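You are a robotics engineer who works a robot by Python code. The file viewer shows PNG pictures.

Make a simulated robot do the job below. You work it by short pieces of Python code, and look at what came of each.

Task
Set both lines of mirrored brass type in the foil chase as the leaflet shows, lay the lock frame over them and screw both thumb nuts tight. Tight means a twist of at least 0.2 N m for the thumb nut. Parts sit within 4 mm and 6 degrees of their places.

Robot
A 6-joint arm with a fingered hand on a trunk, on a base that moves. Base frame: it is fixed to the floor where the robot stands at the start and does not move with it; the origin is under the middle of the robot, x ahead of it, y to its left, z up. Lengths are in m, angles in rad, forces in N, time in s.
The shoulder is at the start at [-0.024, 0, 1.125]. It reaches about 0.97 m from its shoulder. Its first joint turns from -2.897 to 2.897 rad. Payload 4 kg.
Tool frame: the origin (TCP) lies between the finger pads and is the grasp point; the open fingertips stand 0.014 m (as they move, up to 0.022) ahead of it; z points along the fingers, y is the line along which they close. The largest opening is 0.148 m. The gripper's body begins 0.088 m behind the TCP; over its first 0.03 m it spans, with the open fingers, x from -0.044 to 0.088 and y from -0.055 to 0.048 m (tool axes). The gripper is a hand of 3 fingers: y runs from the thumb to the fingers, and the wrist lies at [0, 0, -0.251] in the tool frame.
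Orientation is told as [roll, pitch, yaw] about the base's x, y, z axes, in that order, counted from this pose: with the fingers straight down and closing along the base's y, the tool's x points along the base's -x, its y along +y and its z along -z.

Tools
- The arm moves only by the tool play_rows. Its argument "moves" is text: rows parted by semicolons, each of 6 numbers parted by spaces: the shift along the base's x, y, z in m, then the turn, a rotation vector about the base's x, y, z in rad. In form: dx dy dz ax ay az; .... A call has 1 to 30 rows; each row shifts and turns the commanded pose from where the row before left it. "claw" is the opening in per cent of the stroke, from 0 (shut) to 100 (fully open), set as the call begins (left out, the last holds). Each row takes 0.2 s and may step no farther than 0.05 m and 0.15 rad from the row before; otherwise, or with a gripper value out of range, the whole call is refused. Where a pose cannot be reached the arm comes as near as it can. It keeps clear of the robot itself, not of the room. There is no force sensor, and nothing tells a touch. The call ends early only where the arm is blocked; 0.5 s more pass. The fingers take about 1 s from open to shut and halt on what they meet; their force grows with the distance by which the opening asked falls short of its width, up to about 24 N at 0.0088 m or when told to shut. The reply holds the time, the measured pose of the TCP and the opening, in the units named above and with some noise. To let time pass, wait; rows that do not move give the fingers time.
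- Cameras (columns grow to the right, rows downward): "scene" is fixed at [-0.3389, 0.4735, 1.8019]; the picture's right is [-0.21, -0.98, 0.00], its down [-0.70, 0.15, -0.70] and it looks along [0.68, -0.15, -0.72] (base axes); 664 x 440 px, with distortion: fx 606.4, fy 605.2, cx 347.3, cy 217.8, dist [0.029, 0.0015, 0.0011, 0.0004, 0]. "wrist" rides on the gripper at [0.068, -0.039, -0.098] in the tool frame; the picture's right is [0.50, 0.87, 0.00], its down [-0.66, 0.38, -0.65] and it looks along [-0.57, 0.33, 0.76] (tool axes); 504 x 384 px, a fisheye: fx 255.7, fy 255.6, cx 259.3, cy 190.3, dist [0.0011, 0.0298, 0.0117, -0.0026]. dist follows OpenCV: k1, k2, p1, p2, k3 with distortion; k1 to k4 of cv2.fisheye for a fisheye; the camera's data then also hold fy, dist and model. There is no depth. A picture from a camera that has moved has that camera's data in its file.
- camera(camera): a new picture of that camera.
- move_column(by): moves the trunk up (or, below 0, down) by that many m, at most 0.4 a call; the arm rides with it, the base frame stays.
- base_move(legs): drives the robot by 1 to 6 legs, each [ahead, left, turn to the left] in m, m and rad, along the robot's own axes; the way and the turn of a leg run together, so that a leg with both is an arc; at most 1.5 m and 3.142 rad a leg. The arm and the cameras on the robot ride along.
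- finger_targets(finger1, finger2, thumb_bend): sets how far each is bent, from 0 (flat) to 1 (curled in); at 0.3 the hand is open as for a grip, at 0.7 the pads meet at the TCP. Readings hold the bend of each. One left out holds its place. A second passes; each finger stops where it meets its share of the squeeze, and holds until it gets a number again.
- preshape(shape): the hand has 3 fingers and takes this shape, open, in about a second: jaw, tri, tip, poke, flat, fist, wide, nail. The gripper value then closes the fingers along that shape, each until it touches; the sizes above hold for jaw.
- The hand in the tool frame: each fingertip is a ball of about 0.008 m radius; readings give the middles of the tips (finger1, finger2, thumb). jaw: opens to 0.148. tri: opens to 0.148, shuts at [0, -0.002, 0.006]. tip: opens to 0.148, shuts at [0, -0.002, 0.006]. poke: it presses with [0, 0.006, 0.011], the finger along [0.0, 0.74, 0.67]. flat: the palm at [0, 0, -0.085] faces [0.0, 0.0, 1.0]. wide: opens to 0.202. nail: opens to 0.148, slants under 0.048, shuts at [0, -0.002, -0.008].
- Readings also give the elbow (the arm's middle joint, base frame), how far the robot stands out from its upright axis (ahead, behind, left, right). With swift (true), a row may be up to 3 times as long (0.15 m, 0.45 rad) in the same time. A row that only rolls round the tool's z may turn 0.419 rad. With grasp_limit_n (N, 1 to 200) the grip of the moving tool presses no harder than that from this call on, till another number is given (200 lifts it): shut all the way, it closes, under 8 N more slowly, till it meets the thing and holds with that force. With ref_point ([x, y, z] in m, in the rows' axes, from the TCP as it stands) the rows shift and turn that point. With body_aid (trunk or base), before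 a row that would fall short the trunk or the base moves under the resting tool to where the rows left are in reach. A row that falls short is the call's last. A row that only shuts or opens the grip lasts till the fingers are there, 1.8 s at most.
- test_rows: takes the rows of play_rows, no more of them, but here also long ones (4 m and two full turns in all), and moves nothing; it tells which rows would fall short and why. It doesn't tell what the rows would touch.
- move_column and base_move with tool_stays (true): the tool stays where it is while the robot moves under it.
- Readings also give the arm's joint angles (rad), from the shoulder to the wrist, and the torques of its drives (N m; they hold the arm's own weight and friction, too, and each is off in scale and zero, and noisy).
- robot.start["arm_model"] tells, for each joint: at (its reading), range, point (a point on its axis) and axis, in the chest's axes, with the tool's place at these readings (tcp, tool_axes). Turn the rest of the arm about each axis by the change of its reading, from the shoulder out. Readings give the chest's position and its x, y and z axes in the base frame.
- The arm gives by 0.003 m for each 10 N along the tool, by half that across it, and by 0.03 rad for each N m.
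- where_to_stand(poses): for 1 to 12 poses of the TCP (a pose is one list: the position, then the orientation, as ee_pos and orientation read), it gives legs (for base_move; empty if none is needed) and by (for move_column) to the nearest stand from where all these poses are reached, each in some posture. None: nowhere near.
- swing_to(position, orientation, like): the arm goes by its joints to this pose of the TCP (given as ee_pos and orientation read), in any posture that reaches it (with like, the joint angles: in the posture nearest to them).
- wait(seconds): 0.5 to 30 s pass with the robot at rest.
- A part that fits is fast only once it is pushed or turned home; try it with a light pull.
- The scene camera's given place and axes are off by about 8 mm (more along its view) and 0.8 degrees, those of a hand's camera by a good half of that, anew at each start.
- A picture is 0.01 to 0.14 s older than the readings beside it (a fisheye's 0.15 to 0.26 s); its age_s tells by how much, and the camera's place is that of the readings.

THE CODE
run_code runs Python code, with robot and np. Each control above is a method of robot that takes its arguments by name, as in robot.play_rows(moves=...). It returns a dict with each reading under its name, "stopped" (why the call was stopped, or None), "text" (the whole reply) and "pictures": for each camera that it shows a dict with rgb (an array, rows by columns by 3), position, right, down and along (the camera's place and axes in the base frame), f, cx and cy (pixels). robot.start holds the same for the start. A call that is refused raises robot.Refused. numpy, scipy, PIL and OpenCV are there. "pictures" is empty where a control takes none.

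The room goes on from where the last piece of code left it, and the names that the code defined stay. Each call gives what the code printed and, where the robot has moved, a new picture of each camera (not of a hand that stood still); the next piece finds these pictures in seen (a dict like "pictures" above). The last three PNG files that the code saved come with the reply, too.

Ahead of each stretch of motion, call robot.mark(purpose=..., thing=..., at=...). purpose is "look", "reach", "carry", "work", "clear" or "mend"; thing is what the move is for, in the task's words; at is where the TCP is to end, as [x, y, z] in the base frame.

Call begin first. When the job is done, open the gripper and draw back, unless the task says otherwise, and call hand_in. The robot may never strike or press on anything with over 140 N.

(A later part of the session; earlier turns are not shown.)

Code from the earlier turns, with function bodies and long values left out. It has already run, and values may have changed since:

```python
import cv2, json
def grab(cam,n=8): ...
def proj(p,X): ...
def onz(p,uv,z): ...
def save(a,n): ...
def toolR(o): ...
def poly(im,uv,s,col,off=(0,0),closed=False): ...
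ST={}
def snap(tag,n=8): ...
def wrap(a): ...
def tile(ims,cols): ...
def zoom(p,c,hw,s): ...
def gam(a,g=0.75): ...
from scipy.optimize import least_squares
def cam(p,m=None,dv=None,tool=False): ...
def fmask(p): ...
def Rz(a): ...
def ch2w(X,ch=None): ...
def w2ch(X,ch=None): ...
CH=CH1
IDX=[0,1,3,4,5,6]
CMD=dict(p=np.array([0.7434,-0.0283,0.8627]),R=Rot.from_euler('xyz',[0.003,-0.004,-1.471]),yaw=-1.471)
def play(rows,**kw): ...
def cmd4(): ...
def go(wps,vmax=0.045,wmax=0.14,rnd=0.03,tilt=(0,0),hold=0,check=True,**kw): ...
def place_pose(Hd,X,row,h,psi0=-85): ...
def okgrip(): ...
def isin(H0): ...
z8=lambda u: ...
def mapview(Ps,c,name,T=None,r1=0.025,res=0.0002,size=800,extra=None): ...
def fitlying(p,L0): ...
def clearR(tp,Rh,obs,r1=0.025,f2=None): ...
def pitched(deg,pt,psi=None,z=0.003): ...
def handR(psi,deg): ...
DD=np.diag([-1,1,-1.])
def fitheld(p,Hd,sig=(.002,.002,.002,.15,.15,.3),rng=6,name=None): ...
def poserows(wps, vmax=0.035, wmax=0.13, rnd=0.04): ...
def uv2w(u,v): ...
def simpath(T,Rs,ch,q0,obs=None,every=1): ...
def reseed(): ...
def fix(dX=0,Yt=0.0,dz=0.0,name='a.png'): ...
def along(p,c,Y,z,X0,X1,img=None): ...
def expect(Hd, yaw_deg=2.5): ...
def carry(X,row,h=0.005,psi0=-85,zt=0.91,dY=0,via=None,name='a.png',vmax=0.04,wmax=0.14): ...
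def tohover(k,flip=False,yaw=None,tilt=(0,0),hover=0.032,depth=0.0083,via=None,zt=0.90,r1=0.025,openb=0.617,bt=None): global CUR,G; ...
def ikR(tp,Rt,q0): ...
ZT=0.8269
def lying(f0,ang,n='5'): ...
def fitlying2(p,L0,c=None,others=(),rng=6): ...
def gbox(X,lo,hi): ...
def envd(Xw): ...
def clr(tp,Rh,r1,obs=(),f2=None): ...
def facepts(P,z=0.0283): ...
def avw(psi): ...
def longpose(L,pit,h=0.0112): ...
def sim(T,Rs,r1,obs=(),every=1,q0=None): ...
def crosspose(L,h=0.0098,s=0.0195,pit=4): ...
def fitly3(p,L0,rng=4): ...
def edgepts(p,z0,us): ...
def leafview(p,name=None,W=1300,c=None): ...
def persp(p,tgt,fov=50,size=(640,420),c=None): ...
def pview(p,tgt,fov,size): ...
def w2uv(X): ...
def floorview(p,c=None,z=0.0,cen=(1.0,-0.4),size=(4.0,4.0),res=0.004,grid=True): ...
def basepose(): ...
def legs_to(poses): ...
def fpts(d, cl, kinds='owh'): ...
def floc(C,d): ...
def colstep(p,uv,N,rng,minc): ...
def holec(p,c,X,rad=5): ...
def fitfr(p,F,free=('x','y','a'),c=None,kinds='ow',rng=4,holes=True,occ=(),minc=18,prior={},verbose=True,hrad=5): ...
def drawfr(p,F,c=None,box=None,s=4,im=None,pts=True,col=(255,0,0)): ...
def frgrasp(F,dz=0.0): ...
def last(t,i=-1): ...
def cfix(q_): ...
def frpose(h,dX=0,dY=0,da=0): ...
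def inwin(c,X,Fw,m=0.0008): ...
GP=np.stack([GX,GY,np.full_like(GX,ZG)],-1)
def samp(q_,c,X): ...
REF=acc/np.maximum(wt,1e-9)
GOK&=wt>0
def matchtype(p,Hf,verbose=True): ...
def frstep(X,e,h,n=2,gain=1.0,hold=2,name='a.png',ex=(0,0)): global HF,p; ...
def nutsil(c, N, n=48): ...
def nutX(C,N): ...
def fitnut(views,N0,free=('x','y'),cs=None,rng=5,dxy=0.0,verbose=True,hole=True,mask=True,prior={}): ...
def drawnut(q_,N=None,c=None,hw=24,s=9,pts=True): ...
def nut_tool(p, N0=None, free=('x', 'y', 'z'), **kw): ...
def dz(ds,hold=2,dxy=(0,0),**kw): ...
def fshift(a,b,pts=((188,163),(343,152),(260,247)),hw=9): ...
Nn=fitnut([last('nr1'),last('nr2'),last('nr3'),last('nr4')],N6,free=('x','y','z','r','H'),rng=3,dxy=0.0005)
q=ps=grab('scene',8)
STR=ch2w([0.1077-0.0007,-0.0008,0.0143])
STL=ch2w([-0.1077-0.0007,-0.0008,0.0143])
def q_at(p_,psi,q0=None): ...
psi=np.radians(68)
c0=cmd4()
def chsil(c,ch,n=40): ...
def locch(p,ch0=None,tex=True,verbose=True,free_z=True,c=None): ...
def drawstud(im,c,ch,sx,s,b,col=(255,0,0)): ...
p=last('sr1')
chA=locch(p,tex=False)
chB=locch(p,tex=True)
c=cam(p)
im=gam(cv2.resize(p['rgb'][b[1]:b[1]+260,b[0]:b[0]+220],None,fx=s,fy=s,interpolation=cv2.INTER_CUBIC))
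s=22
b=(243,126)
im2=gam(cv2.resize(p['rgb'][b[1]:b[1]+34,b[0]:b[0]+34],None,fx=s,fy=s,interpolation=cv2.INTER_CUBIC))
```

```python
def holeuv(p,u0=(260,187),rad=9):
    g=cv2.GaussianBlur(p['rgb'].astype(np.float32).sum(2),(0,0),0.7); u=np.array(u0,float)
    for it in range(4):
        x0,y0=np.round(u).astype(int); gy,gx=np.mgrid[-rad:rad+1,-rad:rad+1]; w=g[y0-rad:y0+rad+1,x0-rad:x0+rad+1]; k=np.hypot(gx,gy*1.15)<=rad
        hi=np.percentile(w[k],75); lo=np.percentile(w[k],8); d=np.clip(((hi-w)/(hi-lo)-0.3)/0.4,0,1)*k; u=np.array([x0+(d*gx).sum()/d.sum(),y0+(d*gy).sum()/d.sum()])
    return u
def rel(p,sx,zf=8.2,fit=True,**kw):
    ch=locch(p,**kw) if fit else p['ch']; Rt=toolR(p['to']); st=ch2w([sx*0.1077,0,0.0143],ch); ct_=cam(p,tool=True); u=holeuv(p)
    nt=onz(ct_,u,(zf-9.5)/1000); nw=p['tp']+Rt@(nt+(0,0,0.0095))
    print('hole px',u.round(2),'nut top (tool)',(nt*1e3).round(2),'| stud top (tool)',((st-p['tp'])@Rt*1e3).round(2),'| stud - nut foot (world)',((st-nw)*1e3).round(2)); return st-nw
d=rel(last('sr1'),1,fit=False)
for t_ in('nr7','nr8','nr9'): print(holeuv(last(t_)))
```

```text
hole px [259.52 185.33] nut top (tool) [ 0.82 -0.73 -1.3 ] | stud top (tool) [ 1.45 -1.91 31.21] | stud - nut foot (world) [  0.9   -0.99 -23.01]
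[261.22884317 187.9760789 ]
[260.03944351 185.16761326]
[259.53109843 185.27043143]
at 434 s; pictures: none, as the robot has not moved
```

```python
dz([-6,-8,-4.5,-1.5],dxy=(0.9,-1.0))
p=snap('sr2',10); d=rel(p,1)
save(zoom(dict(rgb=gam(p['rgb'],0.6)),(260,170),70,6),'a.png')
```

```text
t 435.6 cmd [754.5 -77.4 873. ] read [0.7538, -0.076, 0.873] w 0.0218 tips [[0.0157, 0.0092, 0.0056], [-0.0163, 0.0088, 0.0048], [-0.0008, -0.0181, 0.0063]] tau [0.79, -21.03, -0.05, -5.1, -0.08, -0.1, 0.02]
chase n 82 69286 rms 0.41 ncc 0.80 shift [ 0.95 -0.63  0.32] -0.03 sd [0.15 0.05 0.09 0.09]
hole px [258.63 185.51] nut top (tool) [ 0.51 -1.05 -1.3 ] | stud top (tool) [ 1.3  -1.41 11.48] | stud - nut foot (world) [ 0.04 -0.86 -3.28]
at 436 s; pictures: scene, wrist, a.png
```

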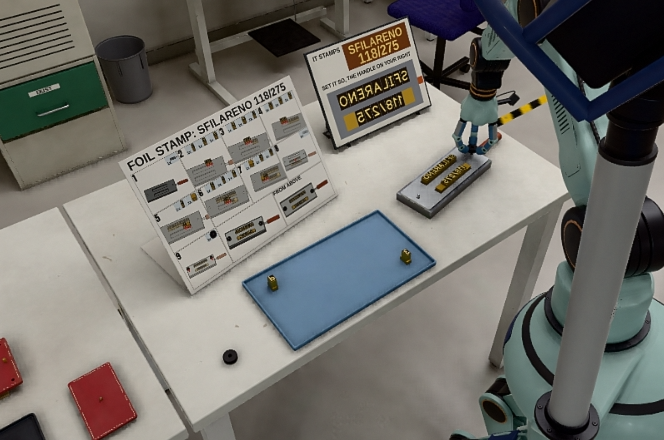

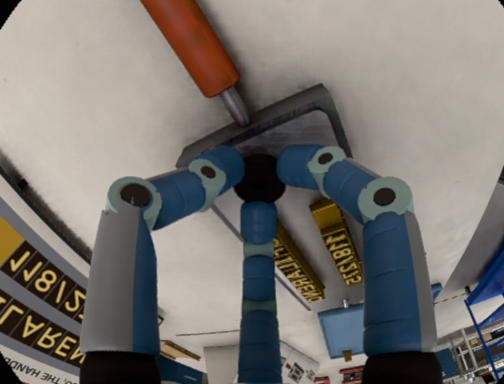

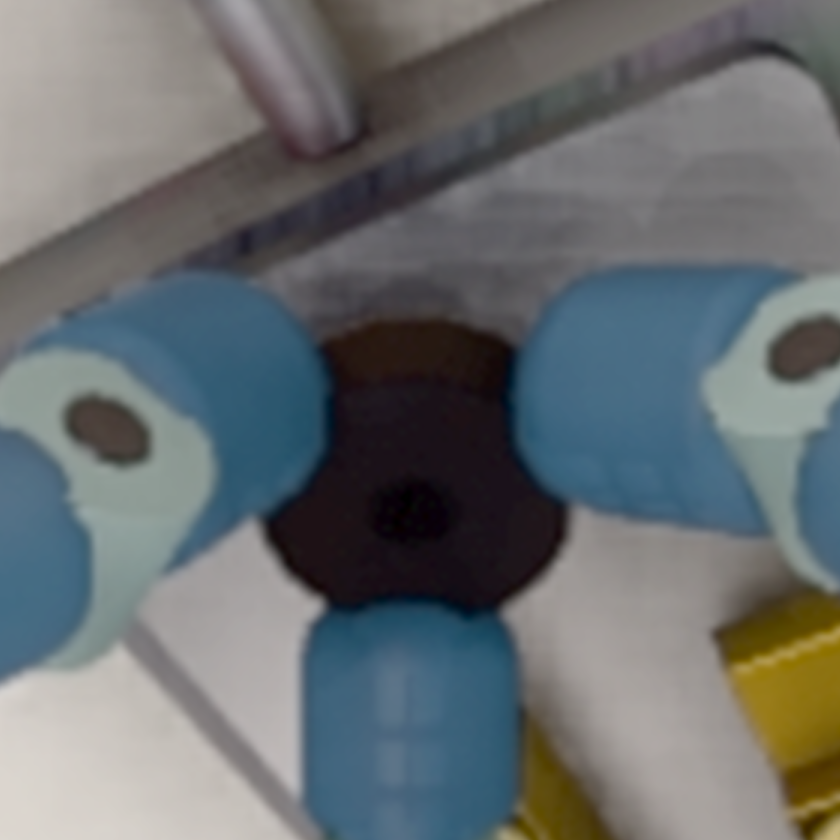

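```python
rows=[np.r_[0,-0.0007,-0.0015,0,0,0],np.r_[0,0,-0.002,0,0,0],np.r_[0,0,-0.0013,0,0,0],np.zeros(6),np.zeros(6)]
r=play(rows); print(r['clock'],CMD['p'],r['ee_pos'],r['fingertips'],r['joint torques'])
p=snap('sr3',10); d=rel(p,1)
save(tile([zoom(dict(rgb=gam(last(t_)['rgb'],0.5)),(260,175),55,7) for t_ in('sr2','sr3')],2),'a.png')
```

```text
436.7 [ 0.75448494 -0.07812248  0.8682101 ] [0.7542, -0.0779, 0.867] [[0.0157, 0.0092, 0.0056], [-0.0158, 0.0073, 0.005], [-0.0008, -0.0181, 0.0063]] [0.54, -20.82, -0.16, -5.02, -0.01, 0.06, 0.0]
chase n 81 72026 rms 0.40 ncc 0.79 shift [ 1.86 -0.66 -0.25] -0.04 sd [0.17 0.06 0.1  0.09]
hole px [258.51 185.24] nut top (tool) [ 0.62 -1.19 -1.3 ] | stud top (tool) [ 0.2  -1.09  6.05] | stud - nut foot (world) [0.06 0.43 2.15]
at 437 s; pictures: scene, wrist, a.png
```

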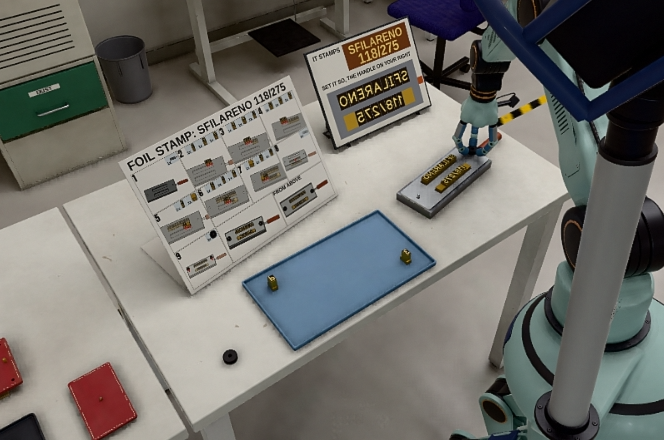

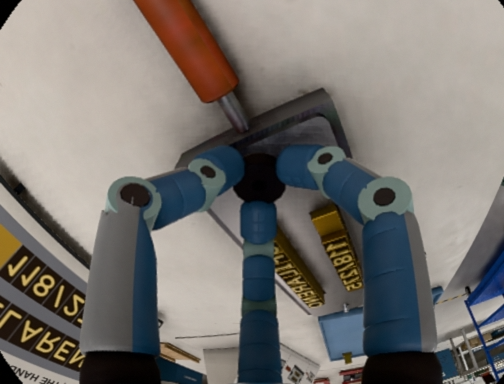

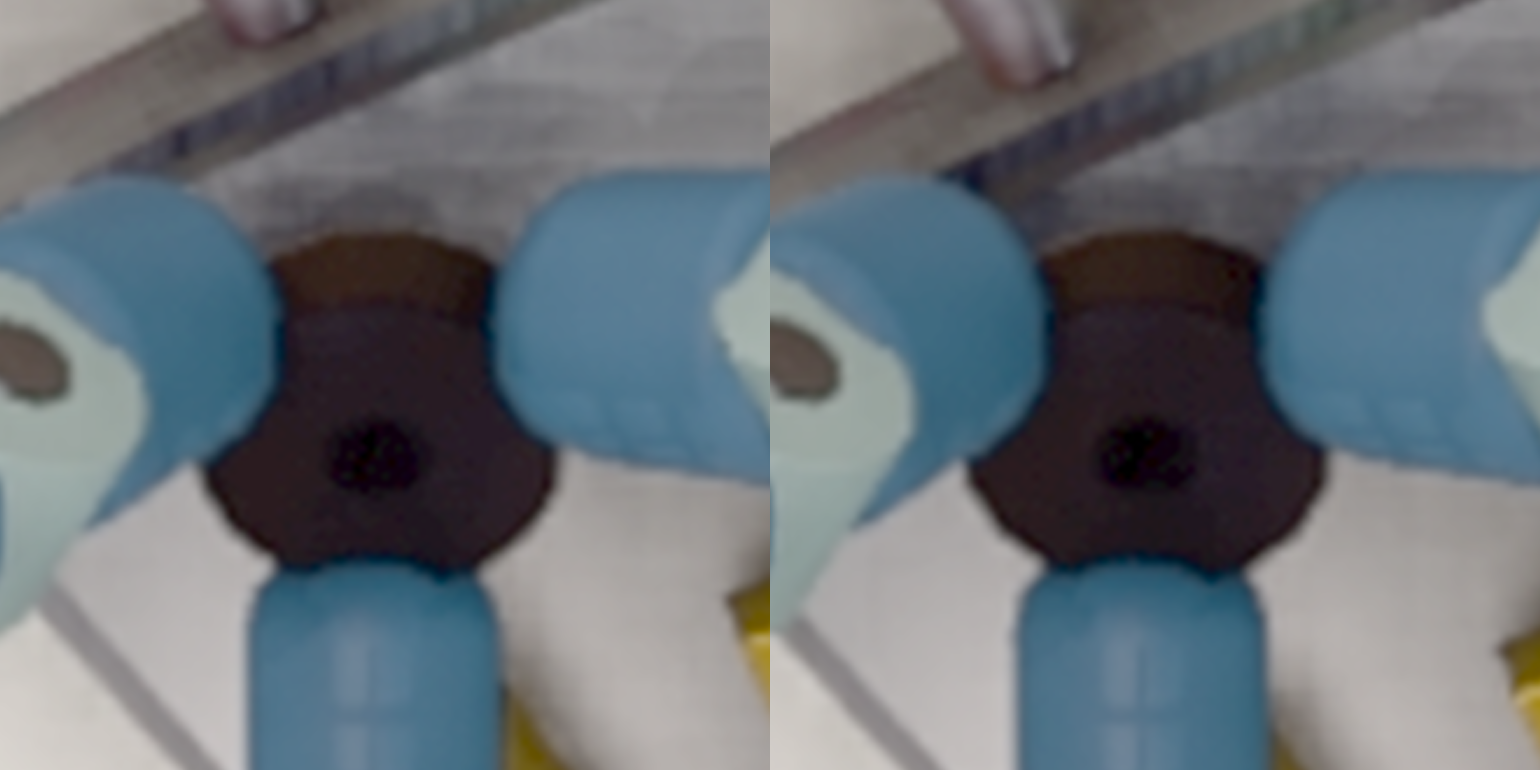

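```python
dz([-1.5,-1.0])
p=snap('sr4',10); d=rel(p,1)
save(tile([zoom(dict(rgb=gam(last(t_)['rgb'],0.5)),(260,175),55,7) for t_ in('sr3','sr4')],2),'a.png')
```

```text
t 437.6 cmd [754.5 -78.1 865.7] read [0.7555, -0.0786, 0.8657] w 0.022 tips [[0.0159, 0.0082, 0.0051], [-0.0158, 0.009, 0.0045], [-0.0008, -0.0181, 0.0063]] tau [-0.52, -20.96, -0.15, -5.04, 0.27, 0.13, 0.01]
chase n 75 68359 rms 0.39 ncc 0.79 shift [ 3.02 -0.56  0.43] 0.0 sd [0.17 0.06 0.1  0.09]
hole px [259.24 185.84] nut top (tool) [ 0.47 -0.68 -1.3 ] | stud top (tool) [ 0.5  -0.68  4.08] | stud - nut foot (world) [-0.03 -0.03  4.12]
at 438 s; pictures: scene, wrist, a.png
```

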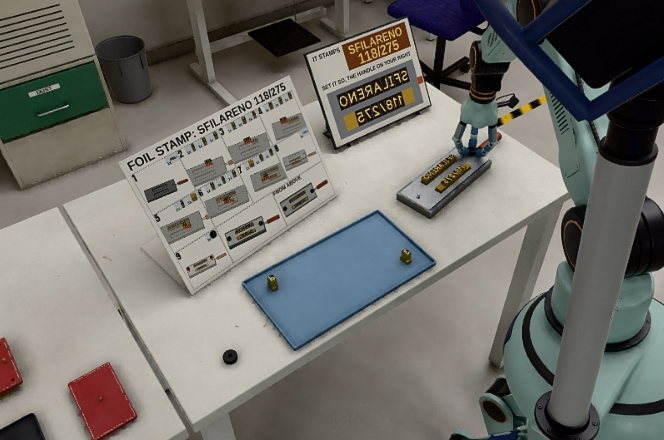

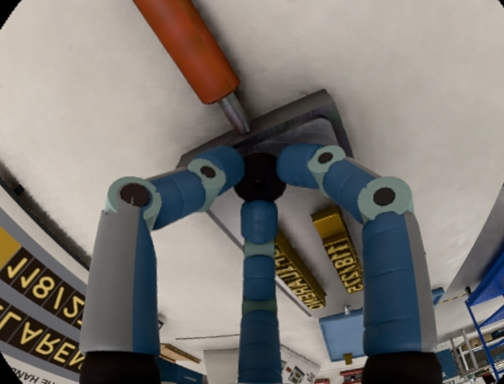

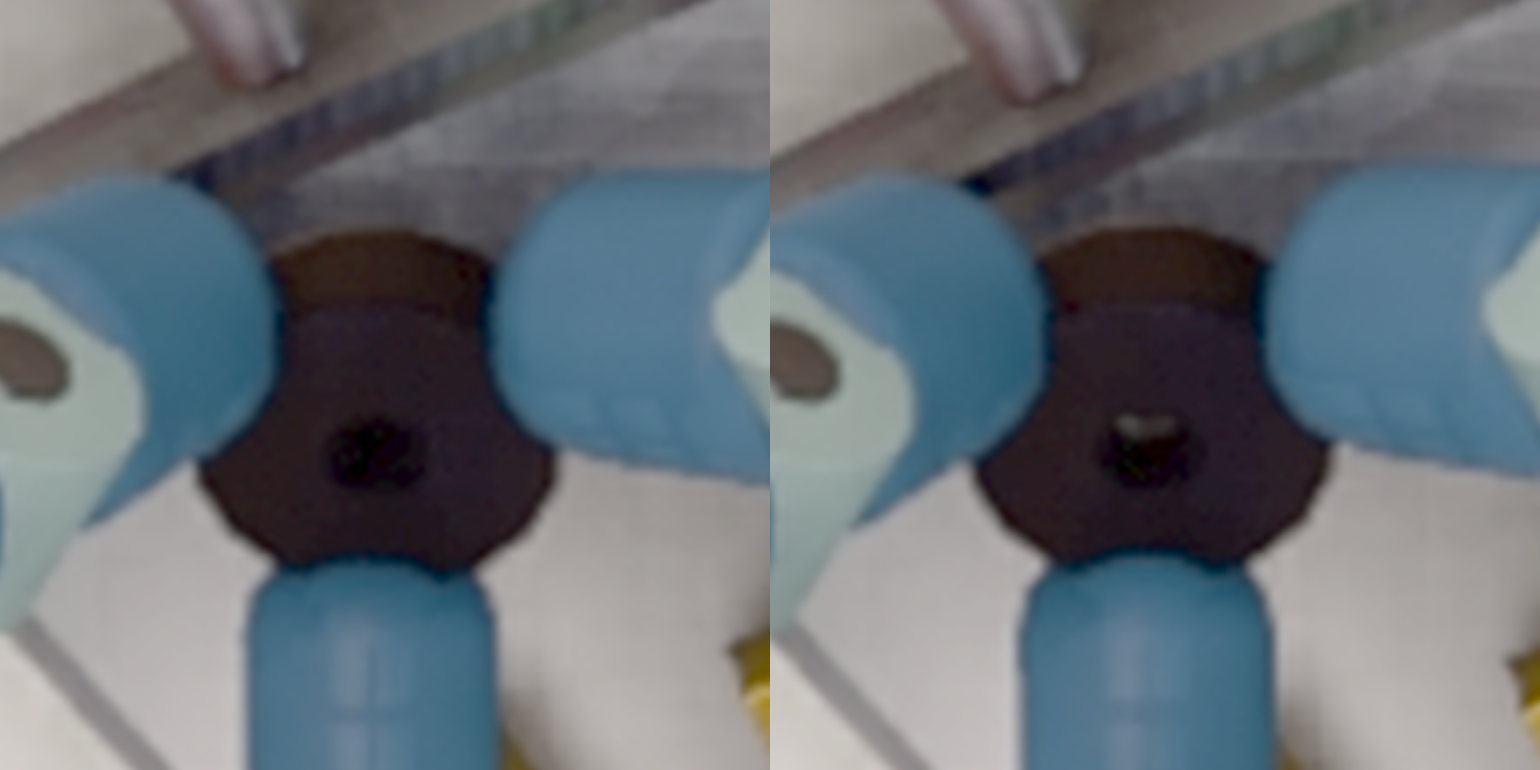

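```python
dz([-1.2,-0.8],dxy=(0,0.3))
p=snap('sr5',10); d=rel(p,1)
save(tile([zoom(dict(rgb=gam(last(t_)['rgb'],0.5)),(260,175),55,7) for t_ in('sr4','sr5')],2),'a.png')
```

```text
t 438.5 cmd [754.5 -77.8 863.7] read [0.7556, -0.0788, 0.8652] w 0.0221 tips [[0.0159, 0.0082, 0.0051], [-0.0158, 0.009, 0.0045], [-0.0008, -0.0181, 0.0063]] tau [0.07, -18.58, -0.15, -4.23, 0.08, -0.05, -0.03]
chase n 78 68471 rms 0.47 ncc 0.81 shift [ 3.1  -0.84  0.45] 0.09 sd [0.18 0.06 0.1  0.09]
hole px [259.21 185.61] nut top (tool) [ 0.59 -0.77 -1.3 ] | stud top (tool) [ 0.5  -0.52  3.55] | stud - nut foot (world) [-0.22  0.18  4.65]
at 439 s; pictures: scene, wrist, a.png
```

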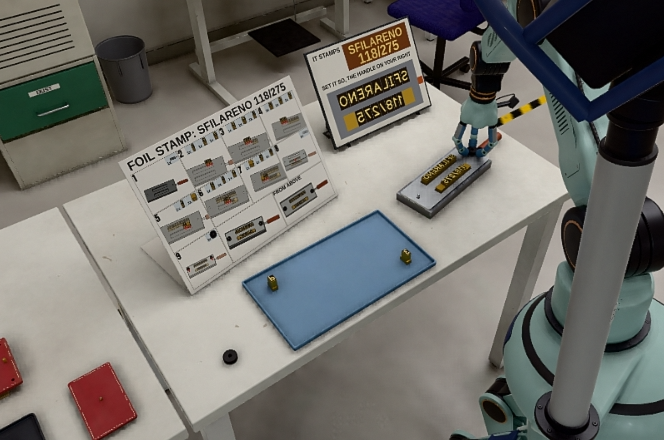

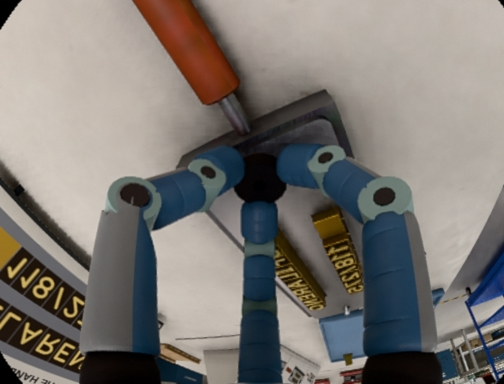

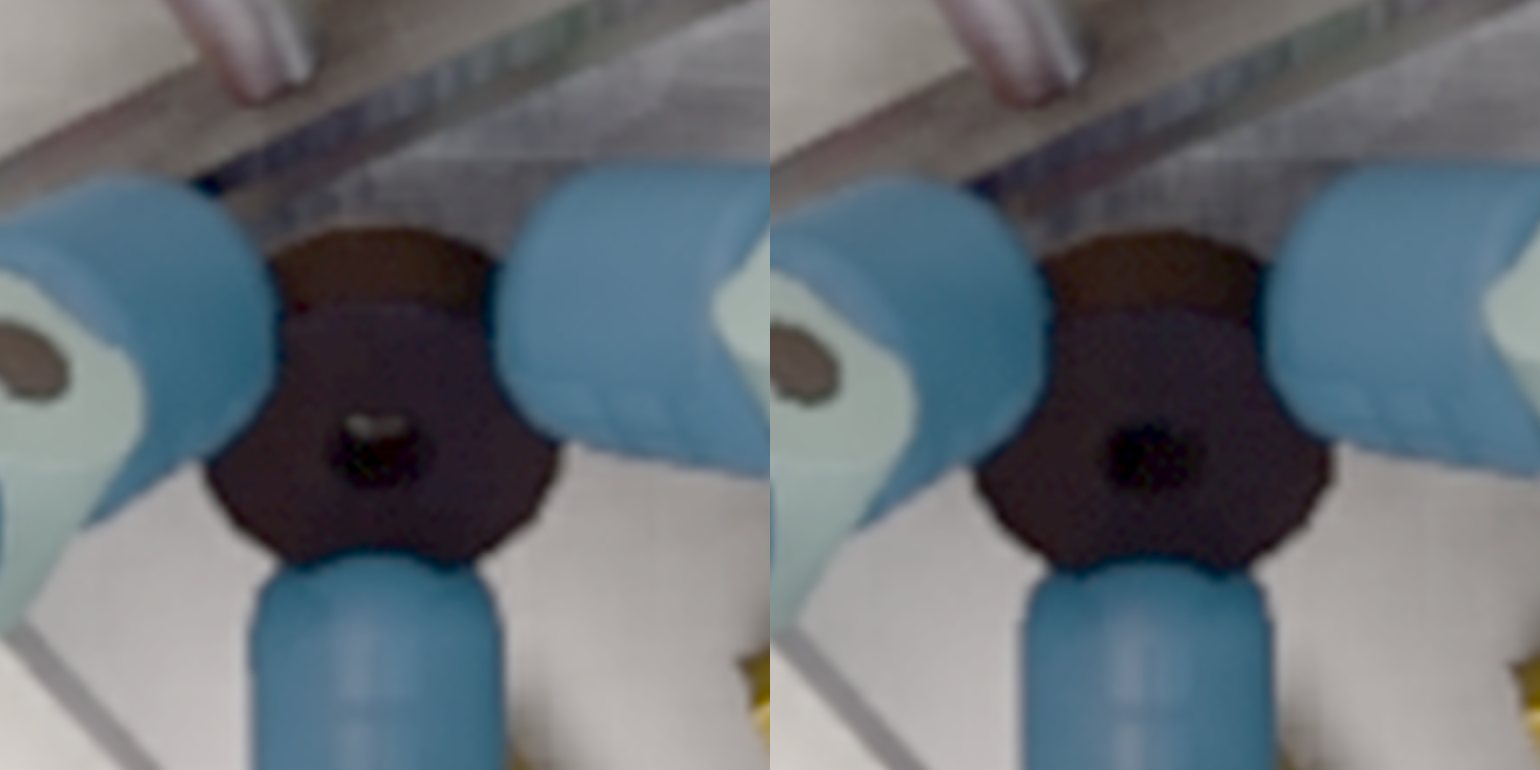

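```python
def roll(a,vmax=0.3,hold=1,pre=(),**kw):
    n=max(1,int(np.ceil(abs(a)/vmax+0.8))); w=np.ones(n)
    if n>2: w[0]=w[-1]=0.55
    rows=list(pre)+[np.r_[0,0,0,0,0,a*x/w.sum()] for x in w]+[np.zeros(6)]*hold
    r=play(rows,**kw); print('t',r['clock'],'cmd',(CMD['p']*1000).round(1),'psi %.1f'%np.degrees(CMD['yaw']),'err %.2f'%np.degrees(wrap(r['orientation'][2]-CMD['yaw'])),'j7 %.1f'%np.degrees(r['joint angles'][6]),'w',r['width'],'\n  tips',r['fingertips'],'tau',r['joint torques']); return r
print(CMD['R'].as_euler('xyz'))
robot.mark(purpose='work',thing='thumb nut (right)',at=[float(CMD['p'][0]),float(CMD['p'][1]),0.8605])
roll(-2.1,hold=2)
p=snap('tr1',10); d=rel(p,1)
save(tile([zoom(dict(rgb=gam(last(t_)['rgb'],0.5)),(260,175),55,7) for t_ in('sr5','tr1')],2),'a.png')
```

```text
[-5.13204982e-06 -7.76146890e-06  1.18686568e+00]
t 440.7 cmd [754.5 -77.8 863.7] psi -52.3 err -0.34 j7 -44.7 w 0.0221 
  tips [[0.0159, 0.0082, 0.0051], [-0.0158, 0.009, 0.0045], [-0.0008, -0.0181, 0.0063]] tau [0.32, -18.51, -0.12, -3.43, 0.15, 0.63, -0.02]
chase n 44 35971 rms 0.14 ncc 0.87 shift [ 0.93  0.   -0.3 ] -0.13 sd [0.05 0.12 0.15 0.14]
hole px [258.99 185.44] nut top (tool) [ 0.63 -0.92 -1.3 ] | stud top (tool) [ 0.61 -0.68  3.5 ] | stud - nut foot (world) [0.19 0.15 4.7 ]
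at 441 s; pictures: scene, wrist, a.png
```

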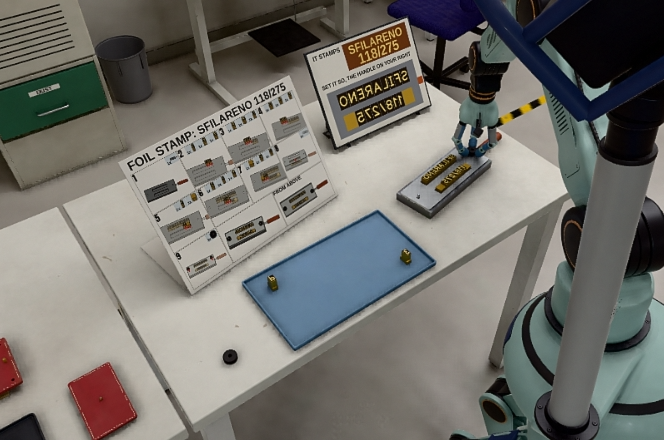

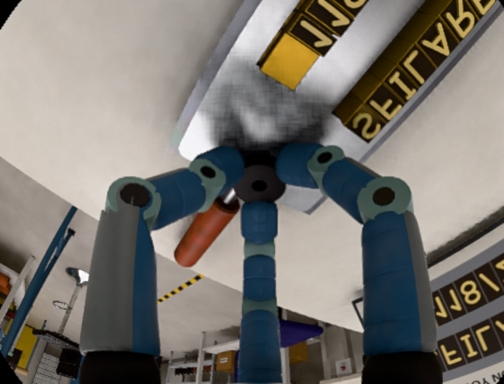

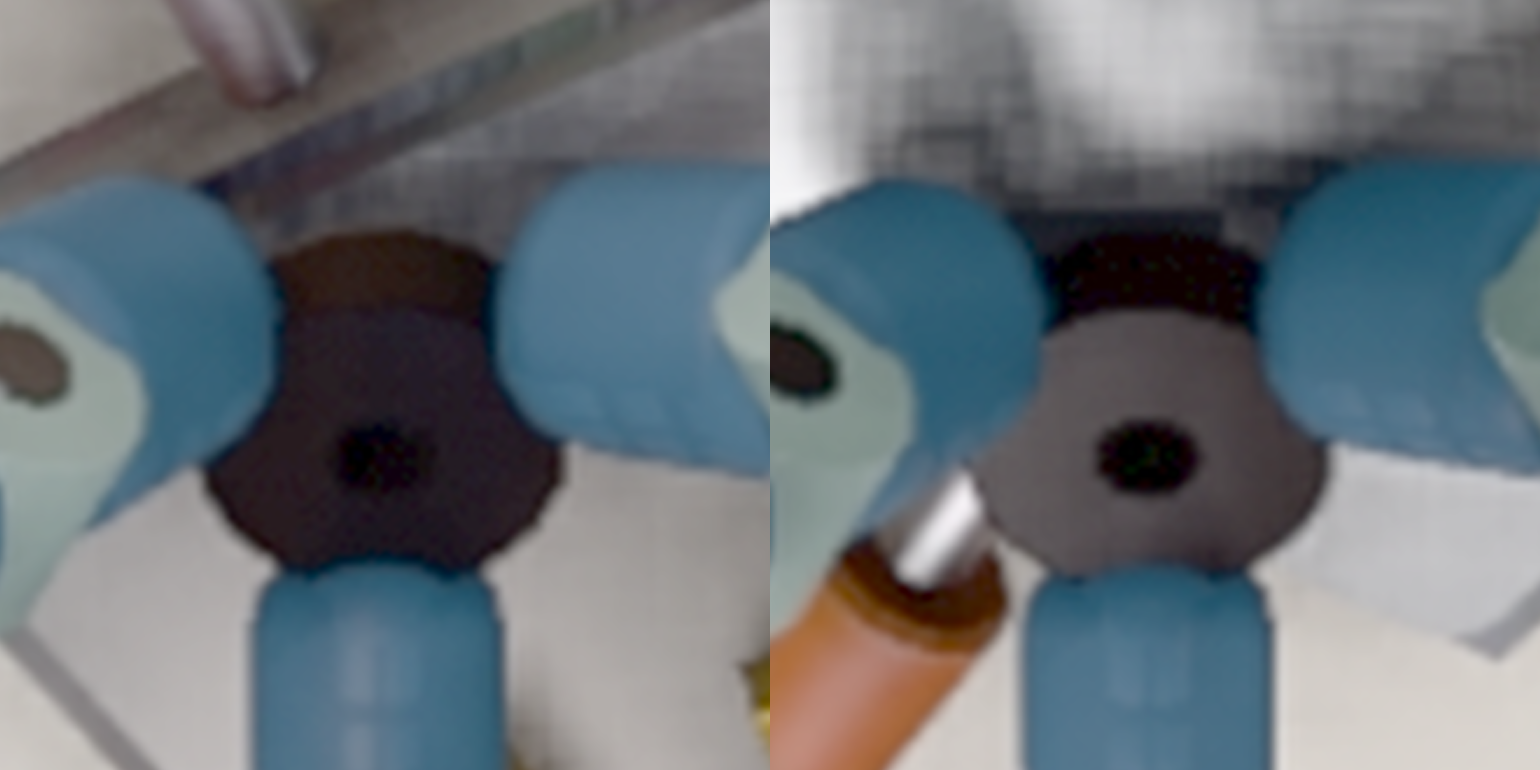

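```python
roll(-np.radians(211),hold=2)
p=snap('tr2',10); d=rel(p,1)
save(tile([zoom(dict(rgb=gam(last(t_)['rgb'],0.5)),(260,175),55,7) for t_ in('sr5','tr2')],2),'a.png')
```

```text
t 444.0 cmd [754.5 -77.8 863.7] psi -263.3 err -0.08 j7 165.3 w 0.0222 
  tips [[0.0159, 0.0082, 0.0051], [-0.0162, 0.0081, 0.0048], [-0.0008, -0.0181, 0.0063]] tau [0.29, -19.16, -0.08, -4.17, -0.05, 0.28, -0.02]
chase n 149 46167 rms 0.28 ncc 0.80 shift [ 1.38 -0.45 -0.66] -0.23 sd [0.2  0.05 0.11 0.1 ]
hole px [258.72 186.13] nut top (tool) [ 0.19 -0.81 -1.3 ] | stud top (tool) [ 0.28 -0.79  2.66] | stud - nut foot (world) [-0.02 -0.11  5.54]
at 444 s; pictures: scene, wrist, a.png
```

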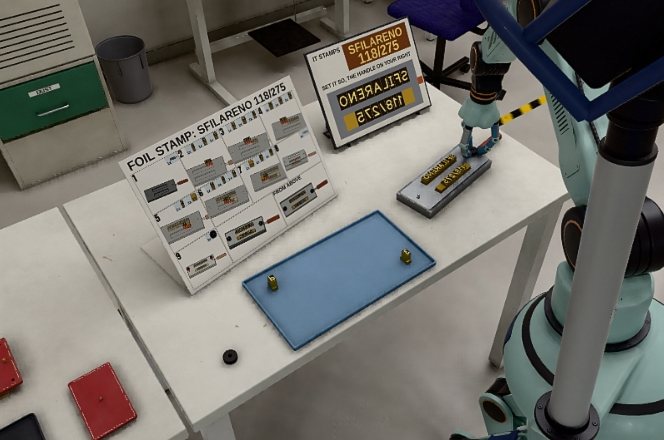

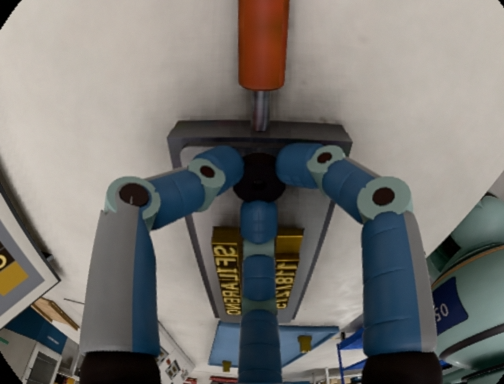

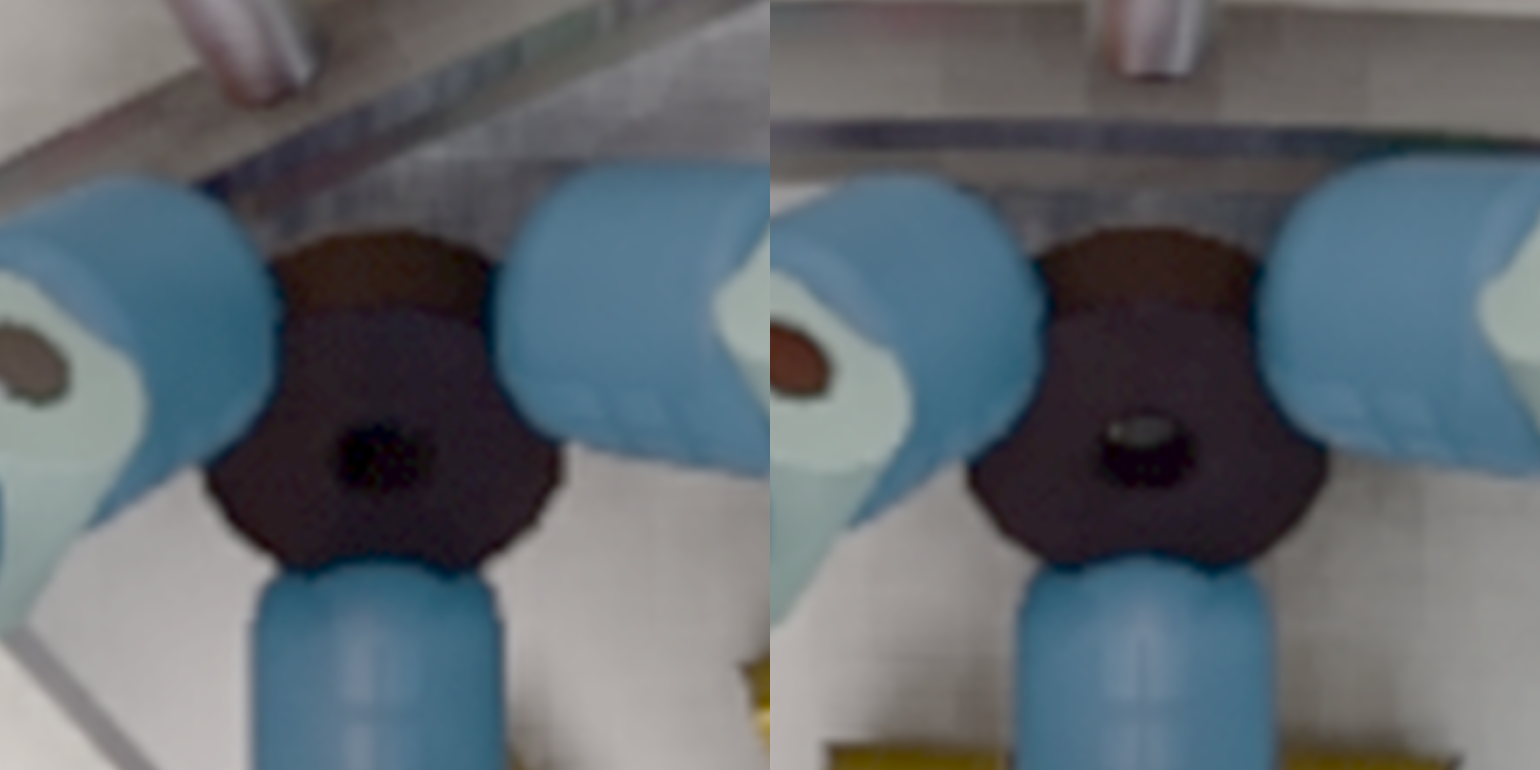

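```python
Z6=np.zeros(6)
j7=lambda:np.degrees(ST['joint angles'][6])
roll(np.radians(j7()+167),vmax=0.41,hold=1,pre=[Z6],claw=24)
p=snap('tr3',10); ch=locch(p); st=ch2w([0.1077,0,0.0143],ch); print('stud top tool',((st-p['tp'])@toolR(p['to'])*1e3).round(2))
N=fitnut([p],dict(Nn,p=st-(0,0,0.0055)),free=('z',),hole=False,rng=3); print('nut foot below stud top %.2f'%((st[2]-N['p'][2])*1e3))
save(tile([zoom(dict(rgb=gam(p['rgb'],0.5)),(260,175),55,7),drawnut(p,hw=48,s=8)],2),'a.png')
```

```text
t 448.3 cmd [754.5 -77.8 863.7] psi 69.0 err 0.17 j7 -166.4 w 0.0361 
  tips [[0.0224, 0.0119, 0.0046], [-0.0225, 0.0129, 0.0052], [0.0005, -0.0259, 0.0061]] tau [0.63, -21.13, -0.06, -4.98, -0.05, -0.13, 0.02]
chase n 75 68935 rms 0.39 ncc 0.79 shift [ 1.25 -2.08 -0.54] 1.34 sd [0.24 0.06 0.13 0.1 ]
stud top tool [ 0.59 -0.88  3.45]
nut n [23] rms 0.29 p [755.7 -77.3 855.3] r 12.86 H 9.48 sd [0.18] 
nut foot below stud top 5.32
at 448 s; pictures: scene, wrist, a.png
```

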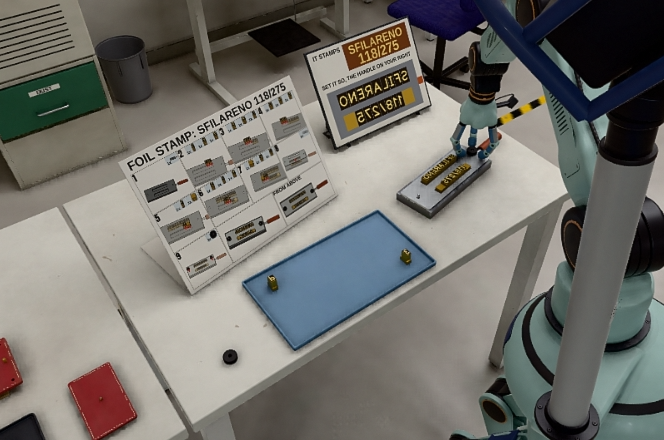

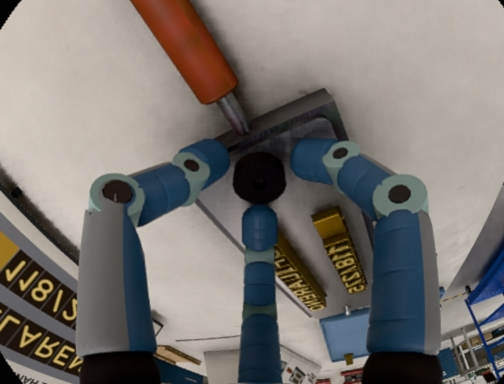

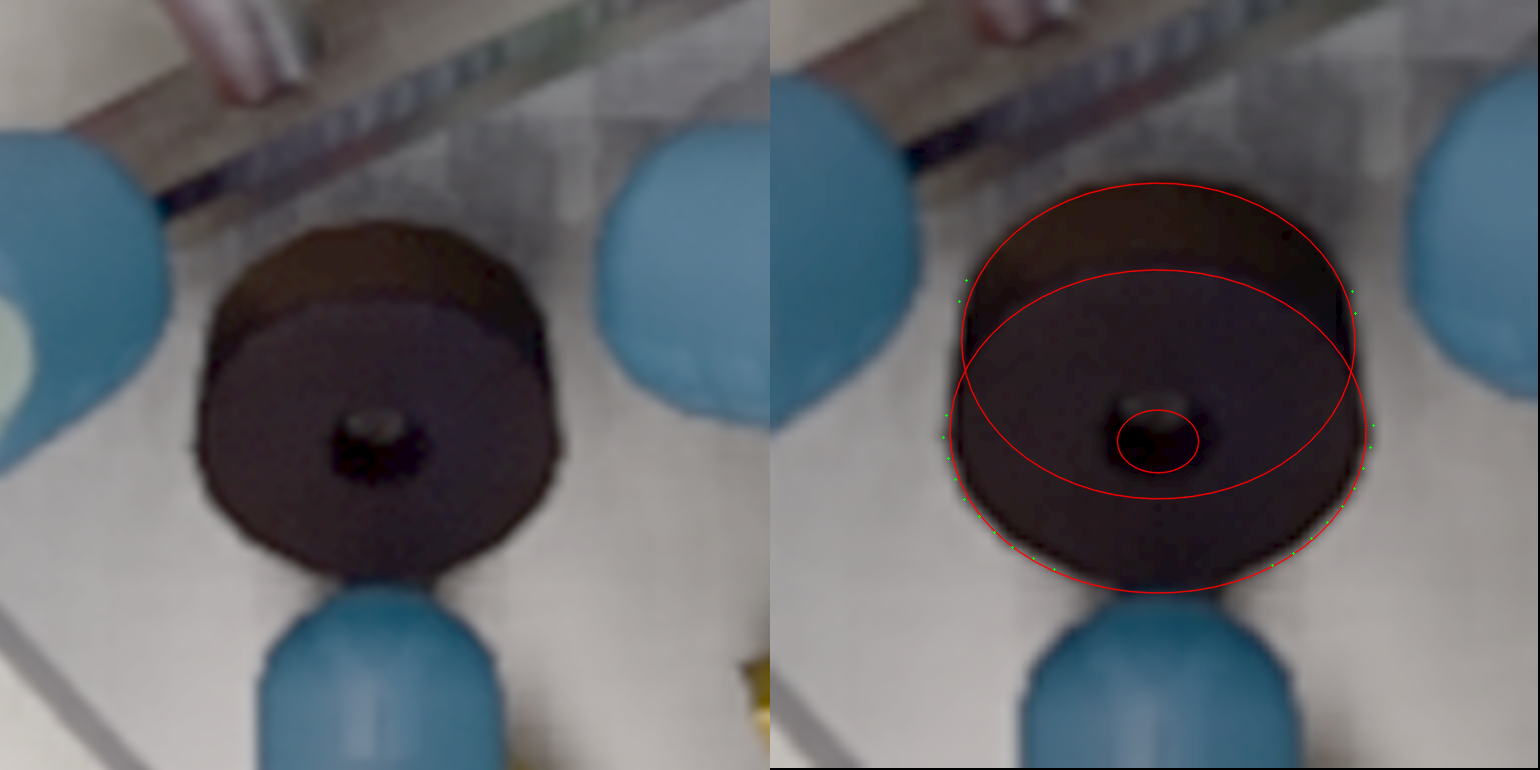

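```python
S0=q if 'tp' not in q else None
print(type(ps), list(ps.keys())[:5])
S1=grab('scene',8); S0=ps
print('scene',fshift(S0,S1,pts=((402,197),(432,211),(440,180),(272,284),(360,125)),hw=8))
print('wrist',fshift(last('sr5'),last('tr3'),pts=((60,290),(30,240),(340,330),(345,275),(310,295),(325,100),(215,90)),hw=12))
print(last('sr5')['to'],last('tr3')['to'])
save(tile([zoom(dict(rgb=gam(x['rgb'])),(450,175),60,6) for x in(S0,S1)],2),'a.png')
```

```text
<class 'dict'> ['position', 'right', 'down', 'along', 'f']
scene [(-0.11, -0.08), (0.04, -0.12), (0.02, 0.16), (-0.0, 0.01), (-0.0, -0.0)]
wrist [(-1.09, 2.57), (-1.69, 2.44), (-0.08, -0.08), (0.5, -0.13), (0.38, 0.23), (-0.55, -1.26), (-1.22, -0.73)]
[-4.00e-03 -1.00e-03  1.19e+00] [-0.004  0.004  1.207]
at 448 s; pictures: a.png
```

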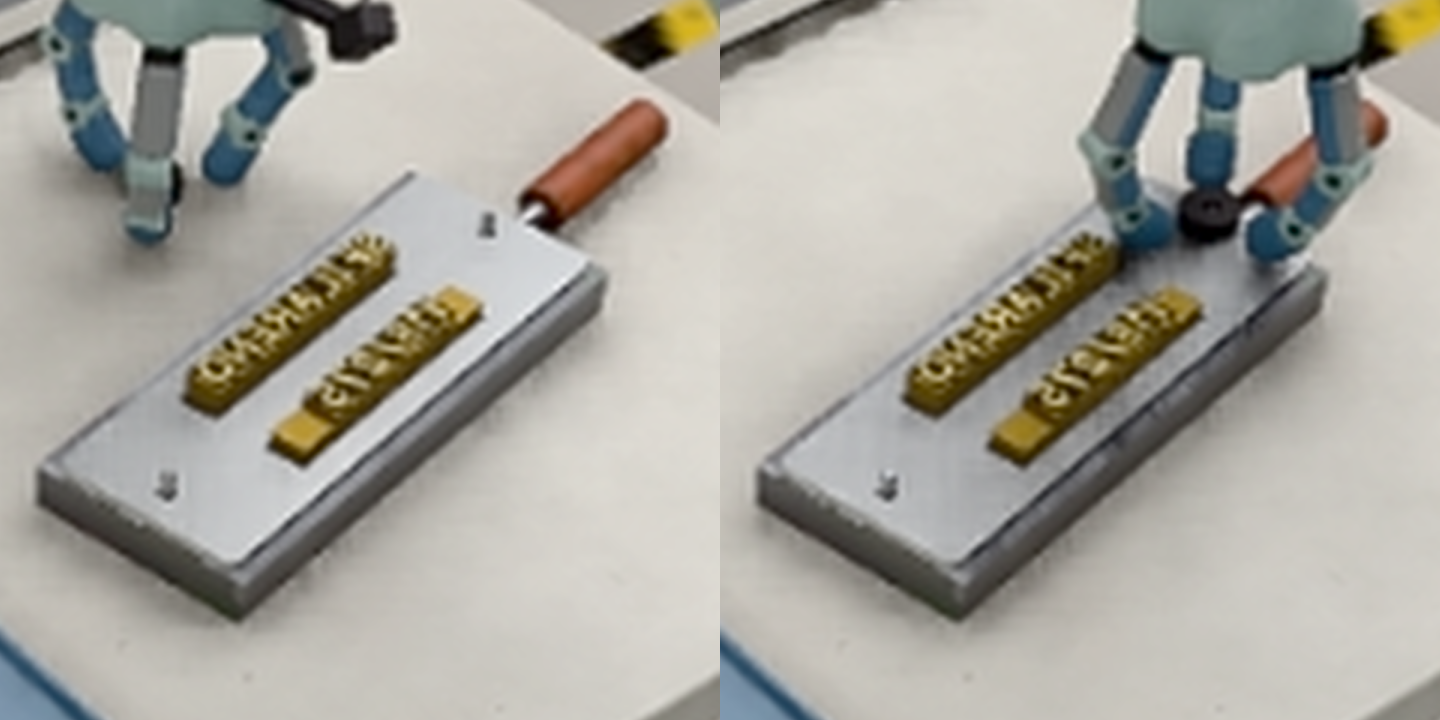

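```python
def nutdepth(tag,sx,d0,show=True):
    p=snap(tag,10); ch=locch(p); st=ch2w([sx*0.1077,0,0.0143],ch); tl=(st-p['tp'])@toolR(p['to'])*1e3
    N=fitnut([p],dict(Nn,p=st-(0,0,d0/1000)),free=('z',),hole=False,rng=3,verbose=False); d=(st[2]-N['p'][2])*1e3
    print('stud top tool',tl.round(2),'nut foot below stud top %.2f'%d,'n',len(p['npts']),'| tips above frame %.1f'%(tl[2]+9.3-8.0))
    if show: save(tile([zoom(dict(rgb=gam(p['rgb'],0.5)),(260,175),55,7),drawnut(p,hw=48,s=8)],2),'a.png')
    return d
dz([-1.5],hold=4,claw=0,grasp_limit_n=14)
roll(np.radians(j7()-167),vmax=0.38,hold=1)
p=snap('tr4',8); d=rel(p,1)
roll(np.radians(j7()+167),vmax=0.41,hold=1,pre=[Z6],claw=24)
nutdepth('tr5',1,6.3)
```

```text
t 449.8 cmd [754.5 -77.8 862.2] read [0.7559, -0.0776, 0.8625] w 0.021 tips [[0.0164, 0.0089, 0.0053], [-0.0152, 0.0089, 0.0054], [-0.0001, -0.0178, 0.0055]] tau [-0.27, -20.45, -0.17, -4.17, 0.25, 0.46, 0.0]
t 453.6 cmd [754.5 -77.8 862.2] psi -264.2 err -0.14 j7 166.3 w 0.0216 
  tips [[0.0164, 0.0089, 0.0053], [-0.0152, 0.0089, 0.0054], [-0.0001, -0.0178, 0.0055]] tau [0.48, -21.89, -0.19, -4.36, 0.1, 0.56, 0.02]
chase n 80 42903 rms 0.74 ncc 0.14 shift [-6.    0.81 -7.24] 1.71 sd [0.31 0.06 0.18 0.16]
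hole px [260.55 189.7 ] nut top (tool) [-1.37  1.14 -1.3 ] | stud top (tool) [-8.42  1.08  8.09] | stud - nut foot (world) [-0.63  7.02  0.15]
t 457.9 cmd [754.5 -77.8 862.2] psi 69.0 err 0.34 j7 -166.8 w 0.0372 
  tips [[0.0224, 0.0129, 0.0045], [-0.0222, 0.0118, 0.0042], [-0.0001, -0.0259, 0.006]] tau [0.56, -21.22, -0.12, -4.93, 0.02, -0.13, 0.0]
chase n 72 69362 rms 0.46 ncc 0.80 shift [ 1.28 -2.24  0.45] 1.22 sd [0.22 0.06 0.11 0.1 ]
stud top tool [ 0.4  -1.89  0.35] nut foot below stud top 6.80 n 23 | tips above frame 1.6
at 458 s; pictures: scene, wrist, a.png
```

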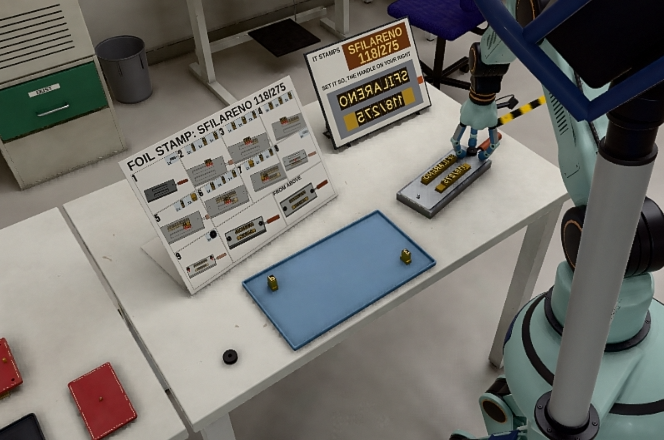

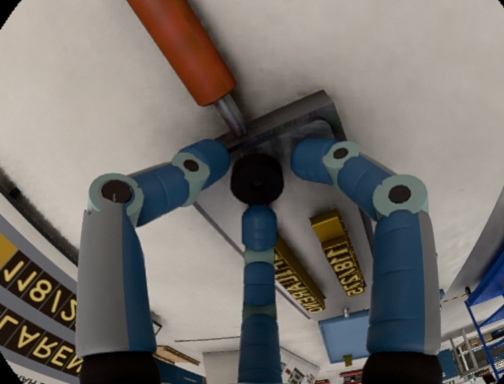

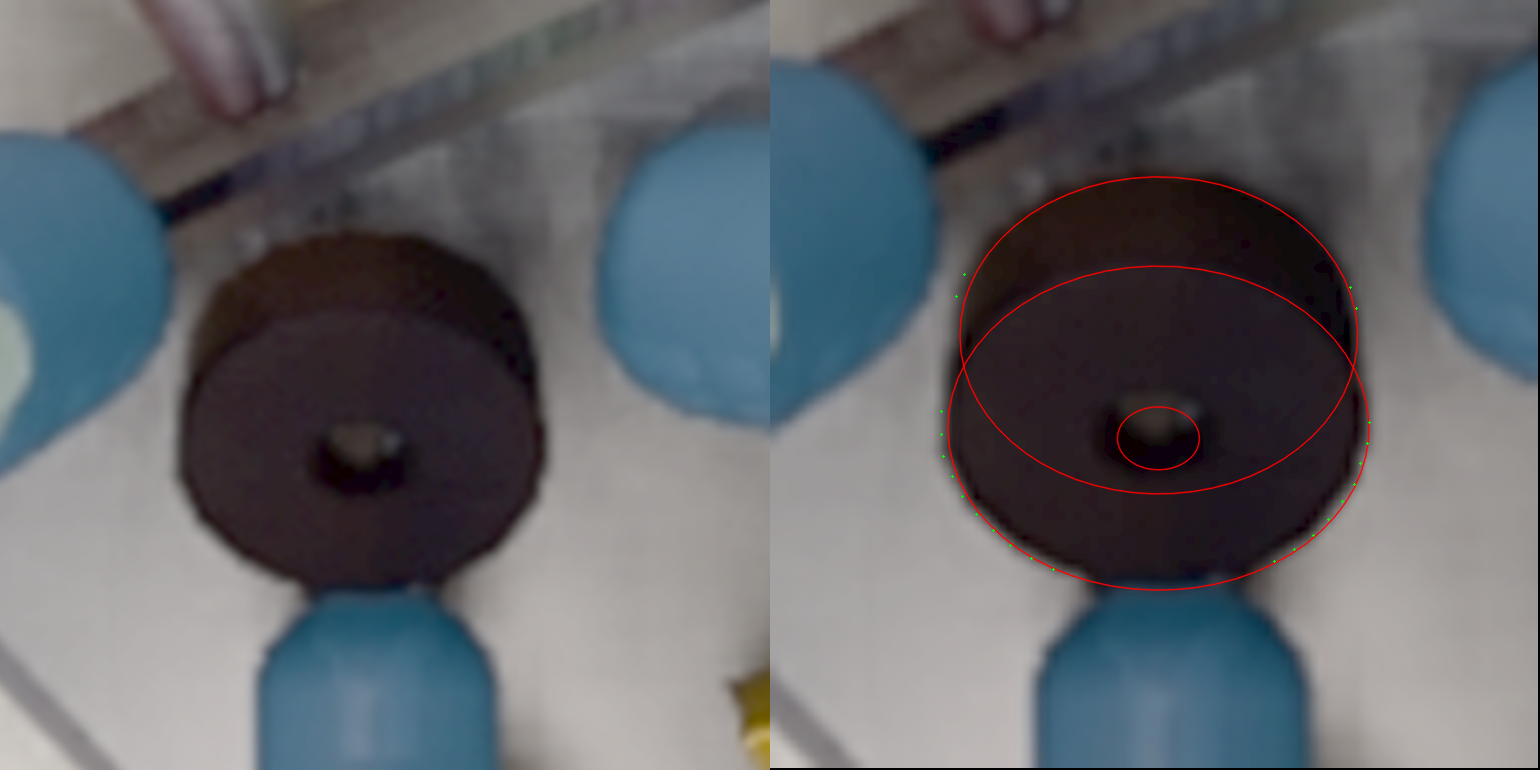

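```python
dz([0.0],hold=4,dxy=(1.0,-0.3),claw=0,grasp_limit_n=14)
roll(np.radians(j7()-167),vmax=0.38,hold=1)
p=snap('tr6',8)
save(tile([zoom(dict(rgb=gam(last(t_)['rgb'],0.5)),(260,175),55,7) for t_ in('tr4','tr6')],2),'a.png')
```

```text
t 459.2 cmd [755.5 -78.1 862.2] read [0.7551, -0.0773, 0.8616] w 0.0229 tips [[0.0144, 0.0094, 0.0059], [-0.0165, 0.0086, 0.0051], [0.0002, -0.018, 0.005]] tau [0.59, -21.1, -0.18, -4.83, -0.1, -0.05, 0.06]
t 463.3 cmd [755.5 -78.1 862.2] psi -264.6 err -0.20 j7 166.8 w 0.0227 
  tips [[0.0167, 0.0093, 0.0046], [-0.0165, 0.0086, 0.0051], [0.0002, -0.018, 0.005]] tau [2.41, -21.89, -0.07, -6.25, -0.44, -0.08, -0.01]
at 463 s; pictures: scene, wrist, a.png
```

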